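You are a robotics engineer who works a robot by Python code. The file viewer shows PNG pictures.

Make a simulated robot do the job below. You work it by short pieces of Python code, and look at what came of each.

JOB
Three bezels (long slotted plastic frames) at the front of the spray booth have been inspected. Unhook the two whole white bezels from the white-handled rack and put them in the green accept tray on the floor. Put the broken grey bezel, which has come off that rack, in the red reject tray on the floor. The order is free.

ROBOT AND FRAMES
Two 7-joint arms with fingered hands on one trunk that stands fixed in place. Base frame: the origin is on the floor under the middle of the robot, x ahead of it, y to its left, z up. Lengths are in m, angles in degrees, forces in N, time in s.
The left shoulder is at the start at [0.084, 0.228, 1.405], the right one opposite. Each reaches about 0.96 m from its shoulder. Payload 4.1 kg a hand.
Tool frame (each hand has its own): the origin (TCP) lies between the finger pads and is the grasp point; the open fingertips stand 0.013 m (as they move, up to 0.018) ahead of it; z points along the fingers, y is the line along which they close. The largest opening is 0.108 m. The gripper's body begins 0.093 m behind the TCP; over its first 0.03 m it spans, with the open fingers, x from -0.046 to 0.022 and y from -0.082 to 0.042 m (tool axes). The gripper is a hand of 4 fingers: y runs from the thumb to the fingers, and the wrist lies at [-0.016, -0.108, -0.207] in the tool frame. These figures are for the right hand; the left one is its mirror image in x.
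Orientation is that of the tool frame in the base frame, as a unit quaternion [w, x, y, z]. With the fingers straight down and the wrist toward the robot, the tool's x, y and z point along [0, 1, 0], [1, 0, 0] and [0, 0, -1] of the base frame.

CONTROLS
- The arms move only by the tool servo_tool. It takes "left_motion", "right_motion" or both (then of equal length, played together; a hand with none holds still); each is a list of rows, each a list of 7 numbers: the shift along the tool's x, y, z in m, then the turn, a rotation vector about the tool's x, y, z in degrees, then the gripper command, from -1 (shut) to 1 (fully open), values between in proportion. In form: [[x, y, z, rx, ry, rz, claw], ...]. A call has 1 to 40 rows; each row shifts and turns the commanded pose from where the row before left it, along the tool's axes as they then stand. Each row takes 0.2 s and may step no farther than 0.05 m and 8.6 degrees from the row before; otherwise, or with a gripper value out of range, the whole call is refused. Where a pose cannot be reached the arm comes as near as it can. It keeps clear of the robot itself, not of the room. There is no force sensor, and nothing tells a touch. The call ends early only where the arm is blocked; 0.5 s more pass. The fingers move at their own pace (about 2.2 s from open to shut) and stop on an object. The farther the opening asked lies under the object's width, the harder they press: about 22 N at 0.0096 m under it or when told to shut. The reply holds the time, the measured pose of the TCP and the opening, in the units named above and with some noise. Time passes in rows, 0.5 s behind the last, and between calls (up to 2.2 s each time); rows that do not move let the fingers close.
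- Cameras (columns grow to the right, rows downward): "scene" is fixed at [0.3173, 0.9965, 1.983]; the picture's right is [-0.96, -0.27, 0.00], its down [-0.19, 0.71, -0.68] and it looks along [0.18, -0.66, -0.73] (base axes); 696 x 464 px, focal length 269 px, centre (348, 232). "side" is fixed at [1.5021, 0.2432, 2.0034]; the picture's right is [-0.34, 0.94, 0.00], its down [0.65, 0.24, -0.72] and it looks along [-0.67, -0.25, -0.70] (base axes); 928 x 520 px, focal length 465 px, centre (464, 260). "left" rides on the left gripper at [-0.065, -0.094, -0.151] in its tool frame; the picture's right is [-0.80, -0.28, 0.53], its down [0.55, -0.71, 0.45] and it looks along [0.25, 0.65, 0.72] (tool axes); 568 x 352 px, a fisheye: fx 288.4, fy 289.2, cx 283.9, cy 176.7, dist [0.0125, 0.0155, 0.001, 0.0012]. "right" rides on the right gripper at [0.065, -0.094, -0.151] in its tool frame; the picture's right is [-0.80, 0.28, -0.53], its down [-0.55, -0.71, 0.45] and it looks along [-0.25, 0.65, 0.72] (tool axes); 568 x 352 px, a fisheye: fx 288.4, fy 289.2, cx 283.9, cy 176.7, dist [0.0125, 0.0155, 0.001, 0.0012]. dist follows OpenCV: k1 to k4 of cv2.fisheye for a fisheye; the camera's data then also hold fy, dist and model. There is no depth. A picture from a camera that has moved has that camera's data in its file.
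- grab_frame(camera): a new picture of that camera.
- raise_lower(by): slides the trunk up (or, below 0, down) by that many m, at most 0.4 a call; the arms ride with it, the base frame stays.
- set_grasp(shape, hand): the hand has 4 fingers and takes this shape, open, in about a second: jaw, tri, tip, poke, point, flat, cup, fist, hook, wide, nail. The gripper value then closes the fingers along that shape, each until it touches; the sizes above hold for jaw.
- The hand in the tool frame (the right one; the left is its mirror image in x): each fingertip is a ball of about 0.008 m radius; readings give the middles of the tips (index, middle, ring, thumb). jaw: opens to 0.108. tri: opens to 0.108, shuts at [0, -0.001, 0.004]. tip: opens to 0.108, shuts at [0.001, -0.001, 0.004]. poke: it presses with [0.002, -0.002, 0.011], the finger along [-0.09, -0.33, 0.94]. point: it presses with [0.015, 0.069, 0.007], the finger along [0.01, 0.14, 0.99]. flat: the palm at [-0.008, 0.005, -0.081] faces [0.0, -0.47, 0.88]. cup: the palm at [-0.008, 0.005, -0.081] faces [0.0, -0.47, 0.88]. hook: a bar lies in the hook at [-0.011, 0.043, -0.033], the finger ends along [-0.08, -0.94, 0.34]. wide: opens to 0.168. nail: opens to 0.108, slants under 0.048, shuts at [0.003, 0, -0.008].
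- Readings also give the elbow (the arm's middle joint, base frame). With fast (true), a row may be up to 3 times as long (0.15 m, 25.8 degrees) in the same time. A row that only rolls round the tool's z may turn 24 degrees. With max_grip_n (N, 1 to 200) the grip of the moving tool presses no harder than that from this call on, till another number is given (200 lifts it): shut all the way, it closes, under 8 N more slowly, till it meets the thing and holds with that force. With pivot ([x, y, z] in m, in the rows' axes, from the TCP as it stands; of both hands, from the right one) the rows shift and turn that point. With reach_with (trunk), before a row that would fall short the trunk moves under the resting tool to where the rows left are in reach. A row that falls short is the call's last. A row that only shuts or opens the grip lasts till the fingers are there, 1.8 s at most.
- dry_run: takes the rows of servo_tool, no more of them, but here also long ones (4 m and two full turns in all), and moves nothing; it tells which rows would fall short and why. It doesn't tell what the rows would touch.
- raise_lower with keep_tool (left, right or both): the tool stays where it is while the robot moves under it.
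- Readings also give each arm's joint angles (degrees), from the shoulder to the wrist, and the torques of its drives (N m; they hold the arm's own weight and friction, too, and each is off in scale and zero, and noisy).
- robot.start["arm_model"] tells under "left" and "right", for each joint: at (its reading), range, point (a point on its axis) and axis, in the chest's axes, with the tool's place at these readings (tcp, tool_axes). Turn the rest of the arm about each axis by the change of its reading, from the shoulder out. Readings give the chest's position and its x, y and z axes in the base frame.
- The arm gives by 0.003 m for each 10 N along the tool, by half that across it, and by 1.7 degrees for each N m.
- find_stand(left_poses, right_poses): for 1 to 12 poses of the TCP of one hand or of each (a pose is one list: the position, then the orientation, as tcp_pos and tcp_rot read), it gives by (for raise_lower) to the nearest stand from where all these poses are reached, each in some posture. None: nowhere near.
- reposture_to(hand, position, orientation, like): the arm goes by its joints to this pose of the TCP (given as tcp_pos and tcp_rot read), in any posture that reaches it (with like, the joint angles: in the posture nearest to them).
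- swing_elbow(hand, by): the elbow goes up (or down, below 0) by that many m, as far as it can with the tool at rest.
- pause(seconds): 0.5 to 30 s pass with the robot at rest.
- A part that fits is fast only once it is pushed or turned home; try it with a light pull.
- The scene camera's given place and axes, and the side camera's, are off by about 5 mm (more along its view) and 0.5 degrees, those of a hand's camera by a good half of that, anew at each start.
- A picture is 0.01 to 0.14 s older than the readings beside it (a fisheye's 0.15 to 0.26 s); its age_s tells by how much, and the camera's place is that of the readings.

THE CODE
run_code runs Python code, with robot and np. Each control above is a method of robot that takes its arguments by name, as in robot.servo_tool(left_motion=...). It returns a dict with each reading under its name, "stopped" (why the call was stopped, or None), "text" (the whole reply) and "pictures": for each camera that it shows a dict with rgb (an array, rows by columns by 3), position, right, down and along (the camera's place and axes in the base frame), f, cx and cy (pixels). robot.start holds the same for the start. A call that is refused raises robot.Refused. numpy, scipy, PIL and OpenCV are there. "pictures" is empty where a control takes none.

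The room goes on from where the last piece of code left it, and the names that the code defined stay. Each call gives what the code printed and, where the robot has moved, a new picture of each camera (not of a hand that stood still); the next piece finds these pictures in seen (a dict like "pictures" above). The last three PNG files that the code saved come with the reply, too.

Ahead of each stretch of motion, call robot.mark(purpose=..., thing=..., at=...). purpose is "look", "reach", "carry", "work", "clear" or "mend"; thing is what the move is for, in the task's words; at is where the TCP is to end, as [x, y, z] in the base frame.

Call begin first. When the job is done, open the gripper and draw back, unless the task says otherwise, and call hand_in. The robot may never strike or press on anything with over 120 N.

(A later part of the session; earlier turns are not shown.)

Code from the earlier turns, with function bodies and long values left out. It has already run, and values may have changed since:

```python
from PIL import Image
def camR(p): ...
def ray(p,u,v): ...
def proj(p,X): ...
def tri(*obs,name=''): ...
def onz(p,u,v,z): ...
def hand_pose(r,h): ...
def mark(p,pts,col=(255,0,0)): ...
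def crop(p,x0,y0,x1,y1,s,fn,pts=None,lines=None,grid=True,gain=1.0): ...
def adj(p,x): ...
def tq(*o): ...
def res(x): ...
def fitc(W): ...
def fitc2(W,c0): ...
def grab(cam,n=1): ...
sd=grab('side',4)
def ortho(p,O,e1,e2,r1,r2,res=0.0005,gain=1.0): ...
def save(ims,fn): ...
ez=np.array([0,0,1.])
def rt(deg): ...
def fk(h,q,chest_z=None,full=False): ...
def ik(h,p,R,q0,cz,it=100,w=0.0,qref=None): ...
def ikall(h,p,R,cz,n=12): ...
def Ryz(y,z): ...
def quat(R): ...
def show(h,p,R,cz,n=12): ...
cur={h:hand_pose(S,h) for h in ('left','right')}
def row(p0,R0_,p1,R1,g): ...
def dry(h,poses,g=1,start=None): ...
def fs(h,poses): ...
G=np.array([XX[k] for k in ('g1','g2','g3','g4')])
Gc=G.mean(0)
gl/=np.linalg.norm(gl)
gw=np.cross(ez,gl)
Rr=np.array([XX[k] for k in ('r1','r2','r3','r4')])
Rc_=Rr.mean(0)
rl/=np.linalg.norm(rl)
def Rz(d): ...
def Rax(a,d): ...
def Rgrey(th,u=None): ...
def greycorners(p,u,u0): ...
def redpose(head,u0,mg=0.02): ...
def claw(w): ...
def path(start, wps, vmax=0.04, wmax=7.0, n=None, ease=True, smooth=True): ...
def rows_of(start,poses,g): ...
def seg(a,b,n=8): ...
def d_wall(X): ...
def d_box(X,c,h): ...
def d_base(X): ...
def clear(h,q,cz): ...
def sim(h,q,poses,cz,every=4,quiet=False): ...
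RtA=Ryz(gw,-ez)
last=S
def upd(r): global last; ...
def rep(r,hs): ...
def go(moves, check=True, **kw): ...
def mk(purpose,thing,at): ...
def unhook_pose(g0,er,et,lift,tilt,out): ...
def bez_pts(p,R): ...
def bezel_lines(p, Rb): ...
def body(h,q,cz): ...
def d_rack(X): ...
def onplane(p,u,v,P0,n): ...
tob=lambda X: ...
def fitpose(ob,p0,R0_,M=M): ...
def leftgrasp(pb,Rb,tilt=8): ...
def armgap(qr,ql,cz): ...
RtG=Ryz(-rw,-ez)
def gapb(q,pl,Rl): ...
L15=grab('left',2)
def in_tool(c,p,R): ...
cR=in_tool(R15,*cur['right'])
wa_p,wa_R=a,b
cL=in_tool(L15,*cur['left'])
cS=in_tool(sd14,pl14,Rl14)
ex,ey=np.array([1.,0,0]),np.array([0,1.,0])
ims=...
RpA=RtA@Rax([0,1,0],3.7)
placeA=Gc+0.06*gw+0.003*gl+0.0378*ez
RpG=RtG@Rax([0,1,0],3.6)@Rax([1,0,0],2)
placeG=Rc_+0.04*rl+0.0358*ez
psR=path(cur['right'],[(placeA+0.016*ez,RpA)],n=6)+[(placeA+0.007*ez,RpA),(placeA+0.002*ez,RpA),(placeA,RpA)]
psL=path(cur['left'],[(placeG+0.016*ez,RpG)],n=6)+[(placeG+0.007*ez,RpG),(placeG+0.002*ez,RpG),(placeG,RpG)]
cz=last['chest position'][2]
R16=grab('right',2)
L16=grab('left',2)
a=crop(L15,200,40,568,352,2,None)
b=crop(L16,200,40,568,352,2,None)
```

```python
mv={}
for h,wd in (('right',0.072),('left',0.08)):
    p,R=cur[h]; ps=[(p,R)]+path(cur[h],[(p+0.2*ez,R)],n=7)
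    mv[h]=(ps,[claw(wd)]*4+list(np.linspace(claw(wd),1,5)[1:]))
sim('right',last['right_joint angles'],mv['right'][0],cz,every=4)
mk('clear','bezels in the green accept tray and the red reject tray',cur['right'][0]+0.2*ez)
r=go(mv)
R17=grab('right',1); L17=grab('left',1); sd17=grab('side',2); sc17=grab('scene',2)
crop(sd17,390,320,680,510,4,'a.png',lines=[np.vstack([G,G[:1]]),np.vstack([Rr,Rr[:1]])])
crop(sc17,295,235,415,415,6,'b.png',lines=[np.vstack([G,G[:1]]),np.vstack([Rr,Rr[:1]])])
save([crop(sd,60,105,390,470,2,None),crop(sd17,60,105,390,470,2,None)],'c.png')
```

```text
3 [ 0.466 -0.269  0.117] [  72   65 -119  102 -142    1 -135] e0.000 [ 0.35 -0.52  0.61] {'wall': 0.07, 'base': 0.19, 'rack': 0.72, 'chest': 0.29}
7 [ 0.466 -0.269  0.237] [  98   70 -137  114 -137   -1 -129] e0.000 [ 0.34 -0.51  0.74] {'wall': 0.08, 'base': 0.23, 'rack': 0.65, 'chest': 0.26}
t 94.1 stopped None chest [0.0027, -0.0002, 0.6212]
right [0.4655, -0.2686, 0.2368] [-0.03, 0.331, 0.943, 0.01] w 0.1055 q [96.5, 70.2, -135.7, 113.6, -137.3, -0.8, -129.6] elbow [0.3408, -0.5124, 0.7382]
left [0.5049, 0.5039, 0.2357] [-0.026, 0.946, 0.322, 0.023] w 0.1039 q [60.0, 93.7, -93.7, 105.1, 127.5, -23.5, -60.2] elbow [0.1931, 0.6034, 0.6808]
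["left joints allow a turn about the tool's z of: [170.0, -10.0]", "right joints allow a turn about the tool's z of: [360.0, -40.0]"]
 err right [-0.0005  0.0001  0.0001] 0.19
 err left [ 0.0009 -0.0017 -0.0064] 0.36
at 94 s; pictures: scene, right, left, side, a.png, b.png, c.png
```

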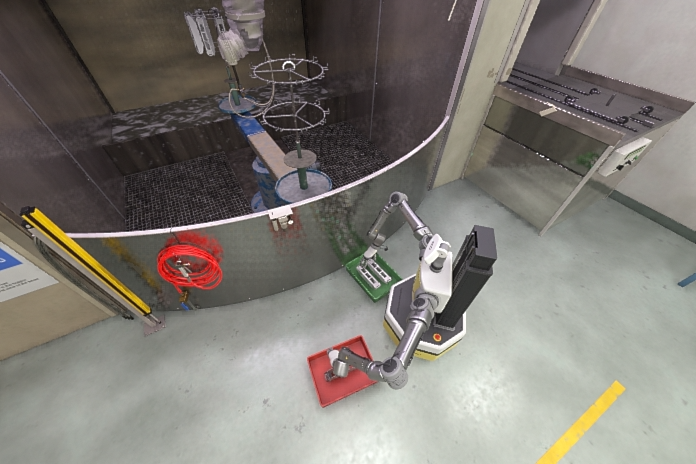

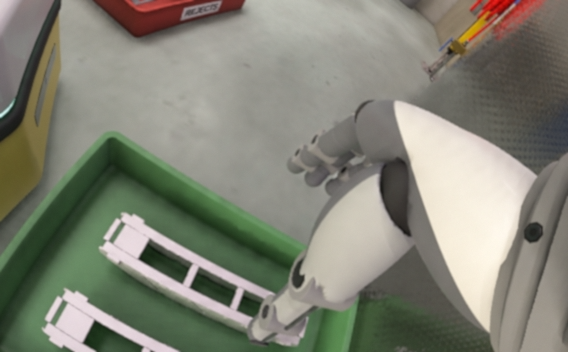

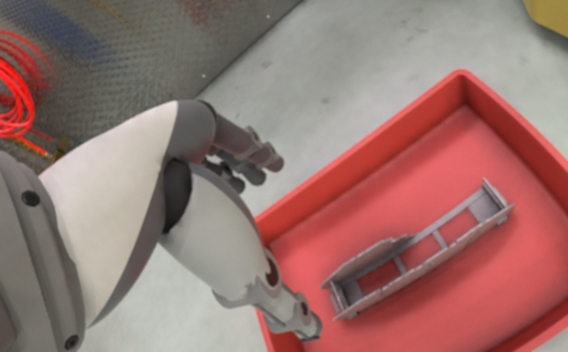

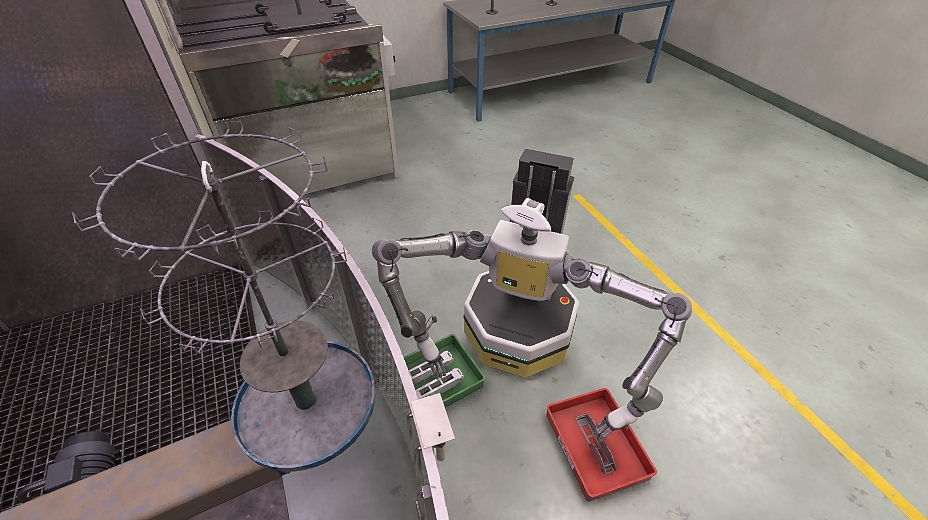

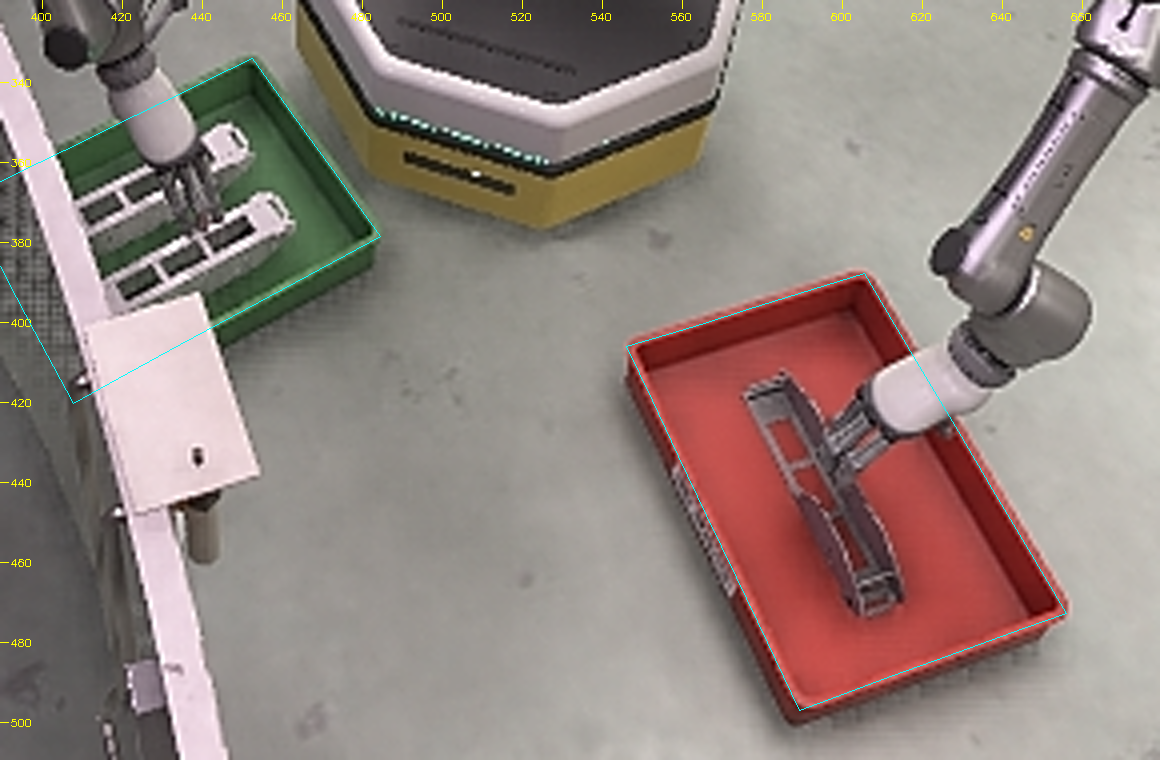

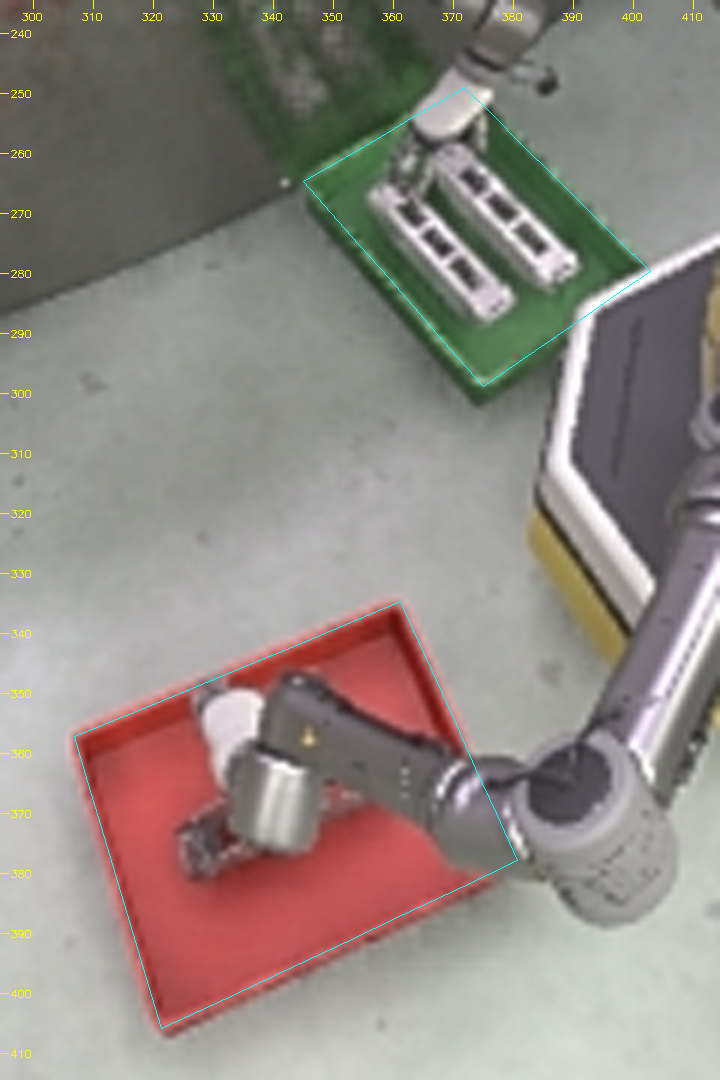

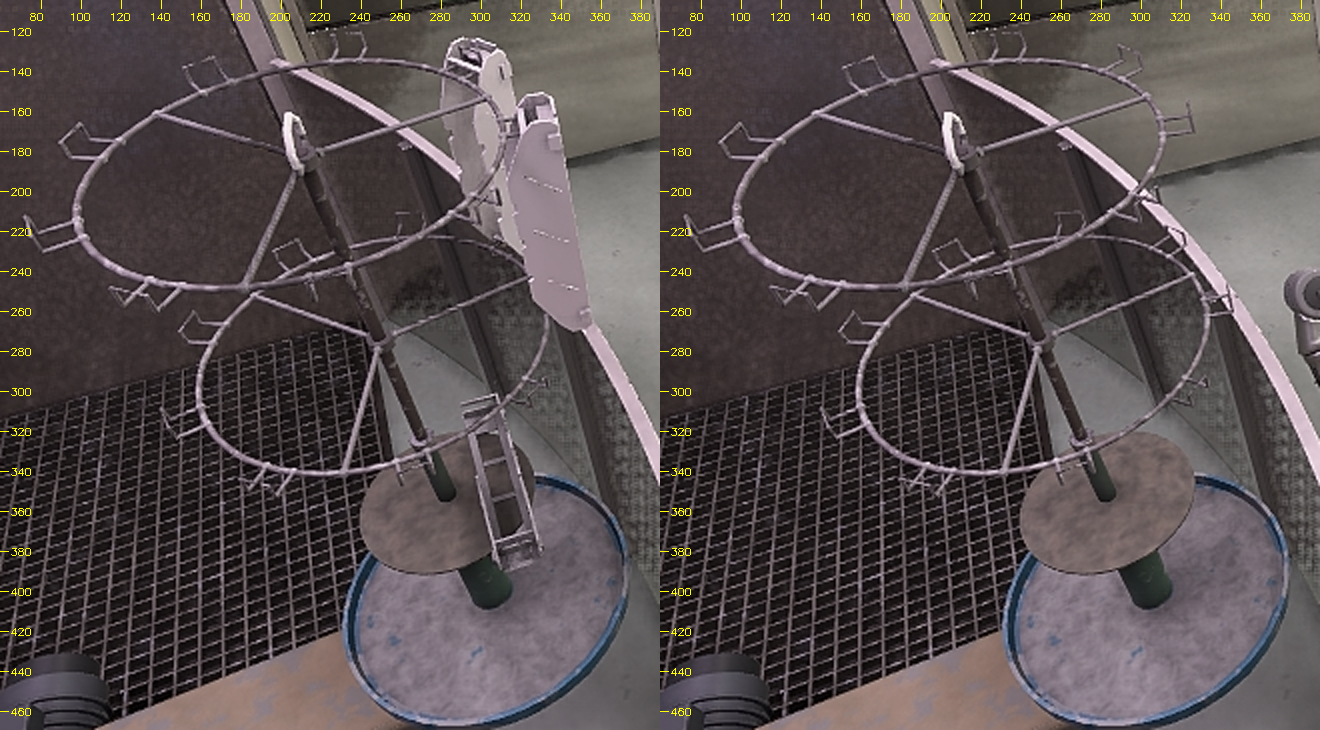

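Request:
hand_in()

```text
Handed in.
```

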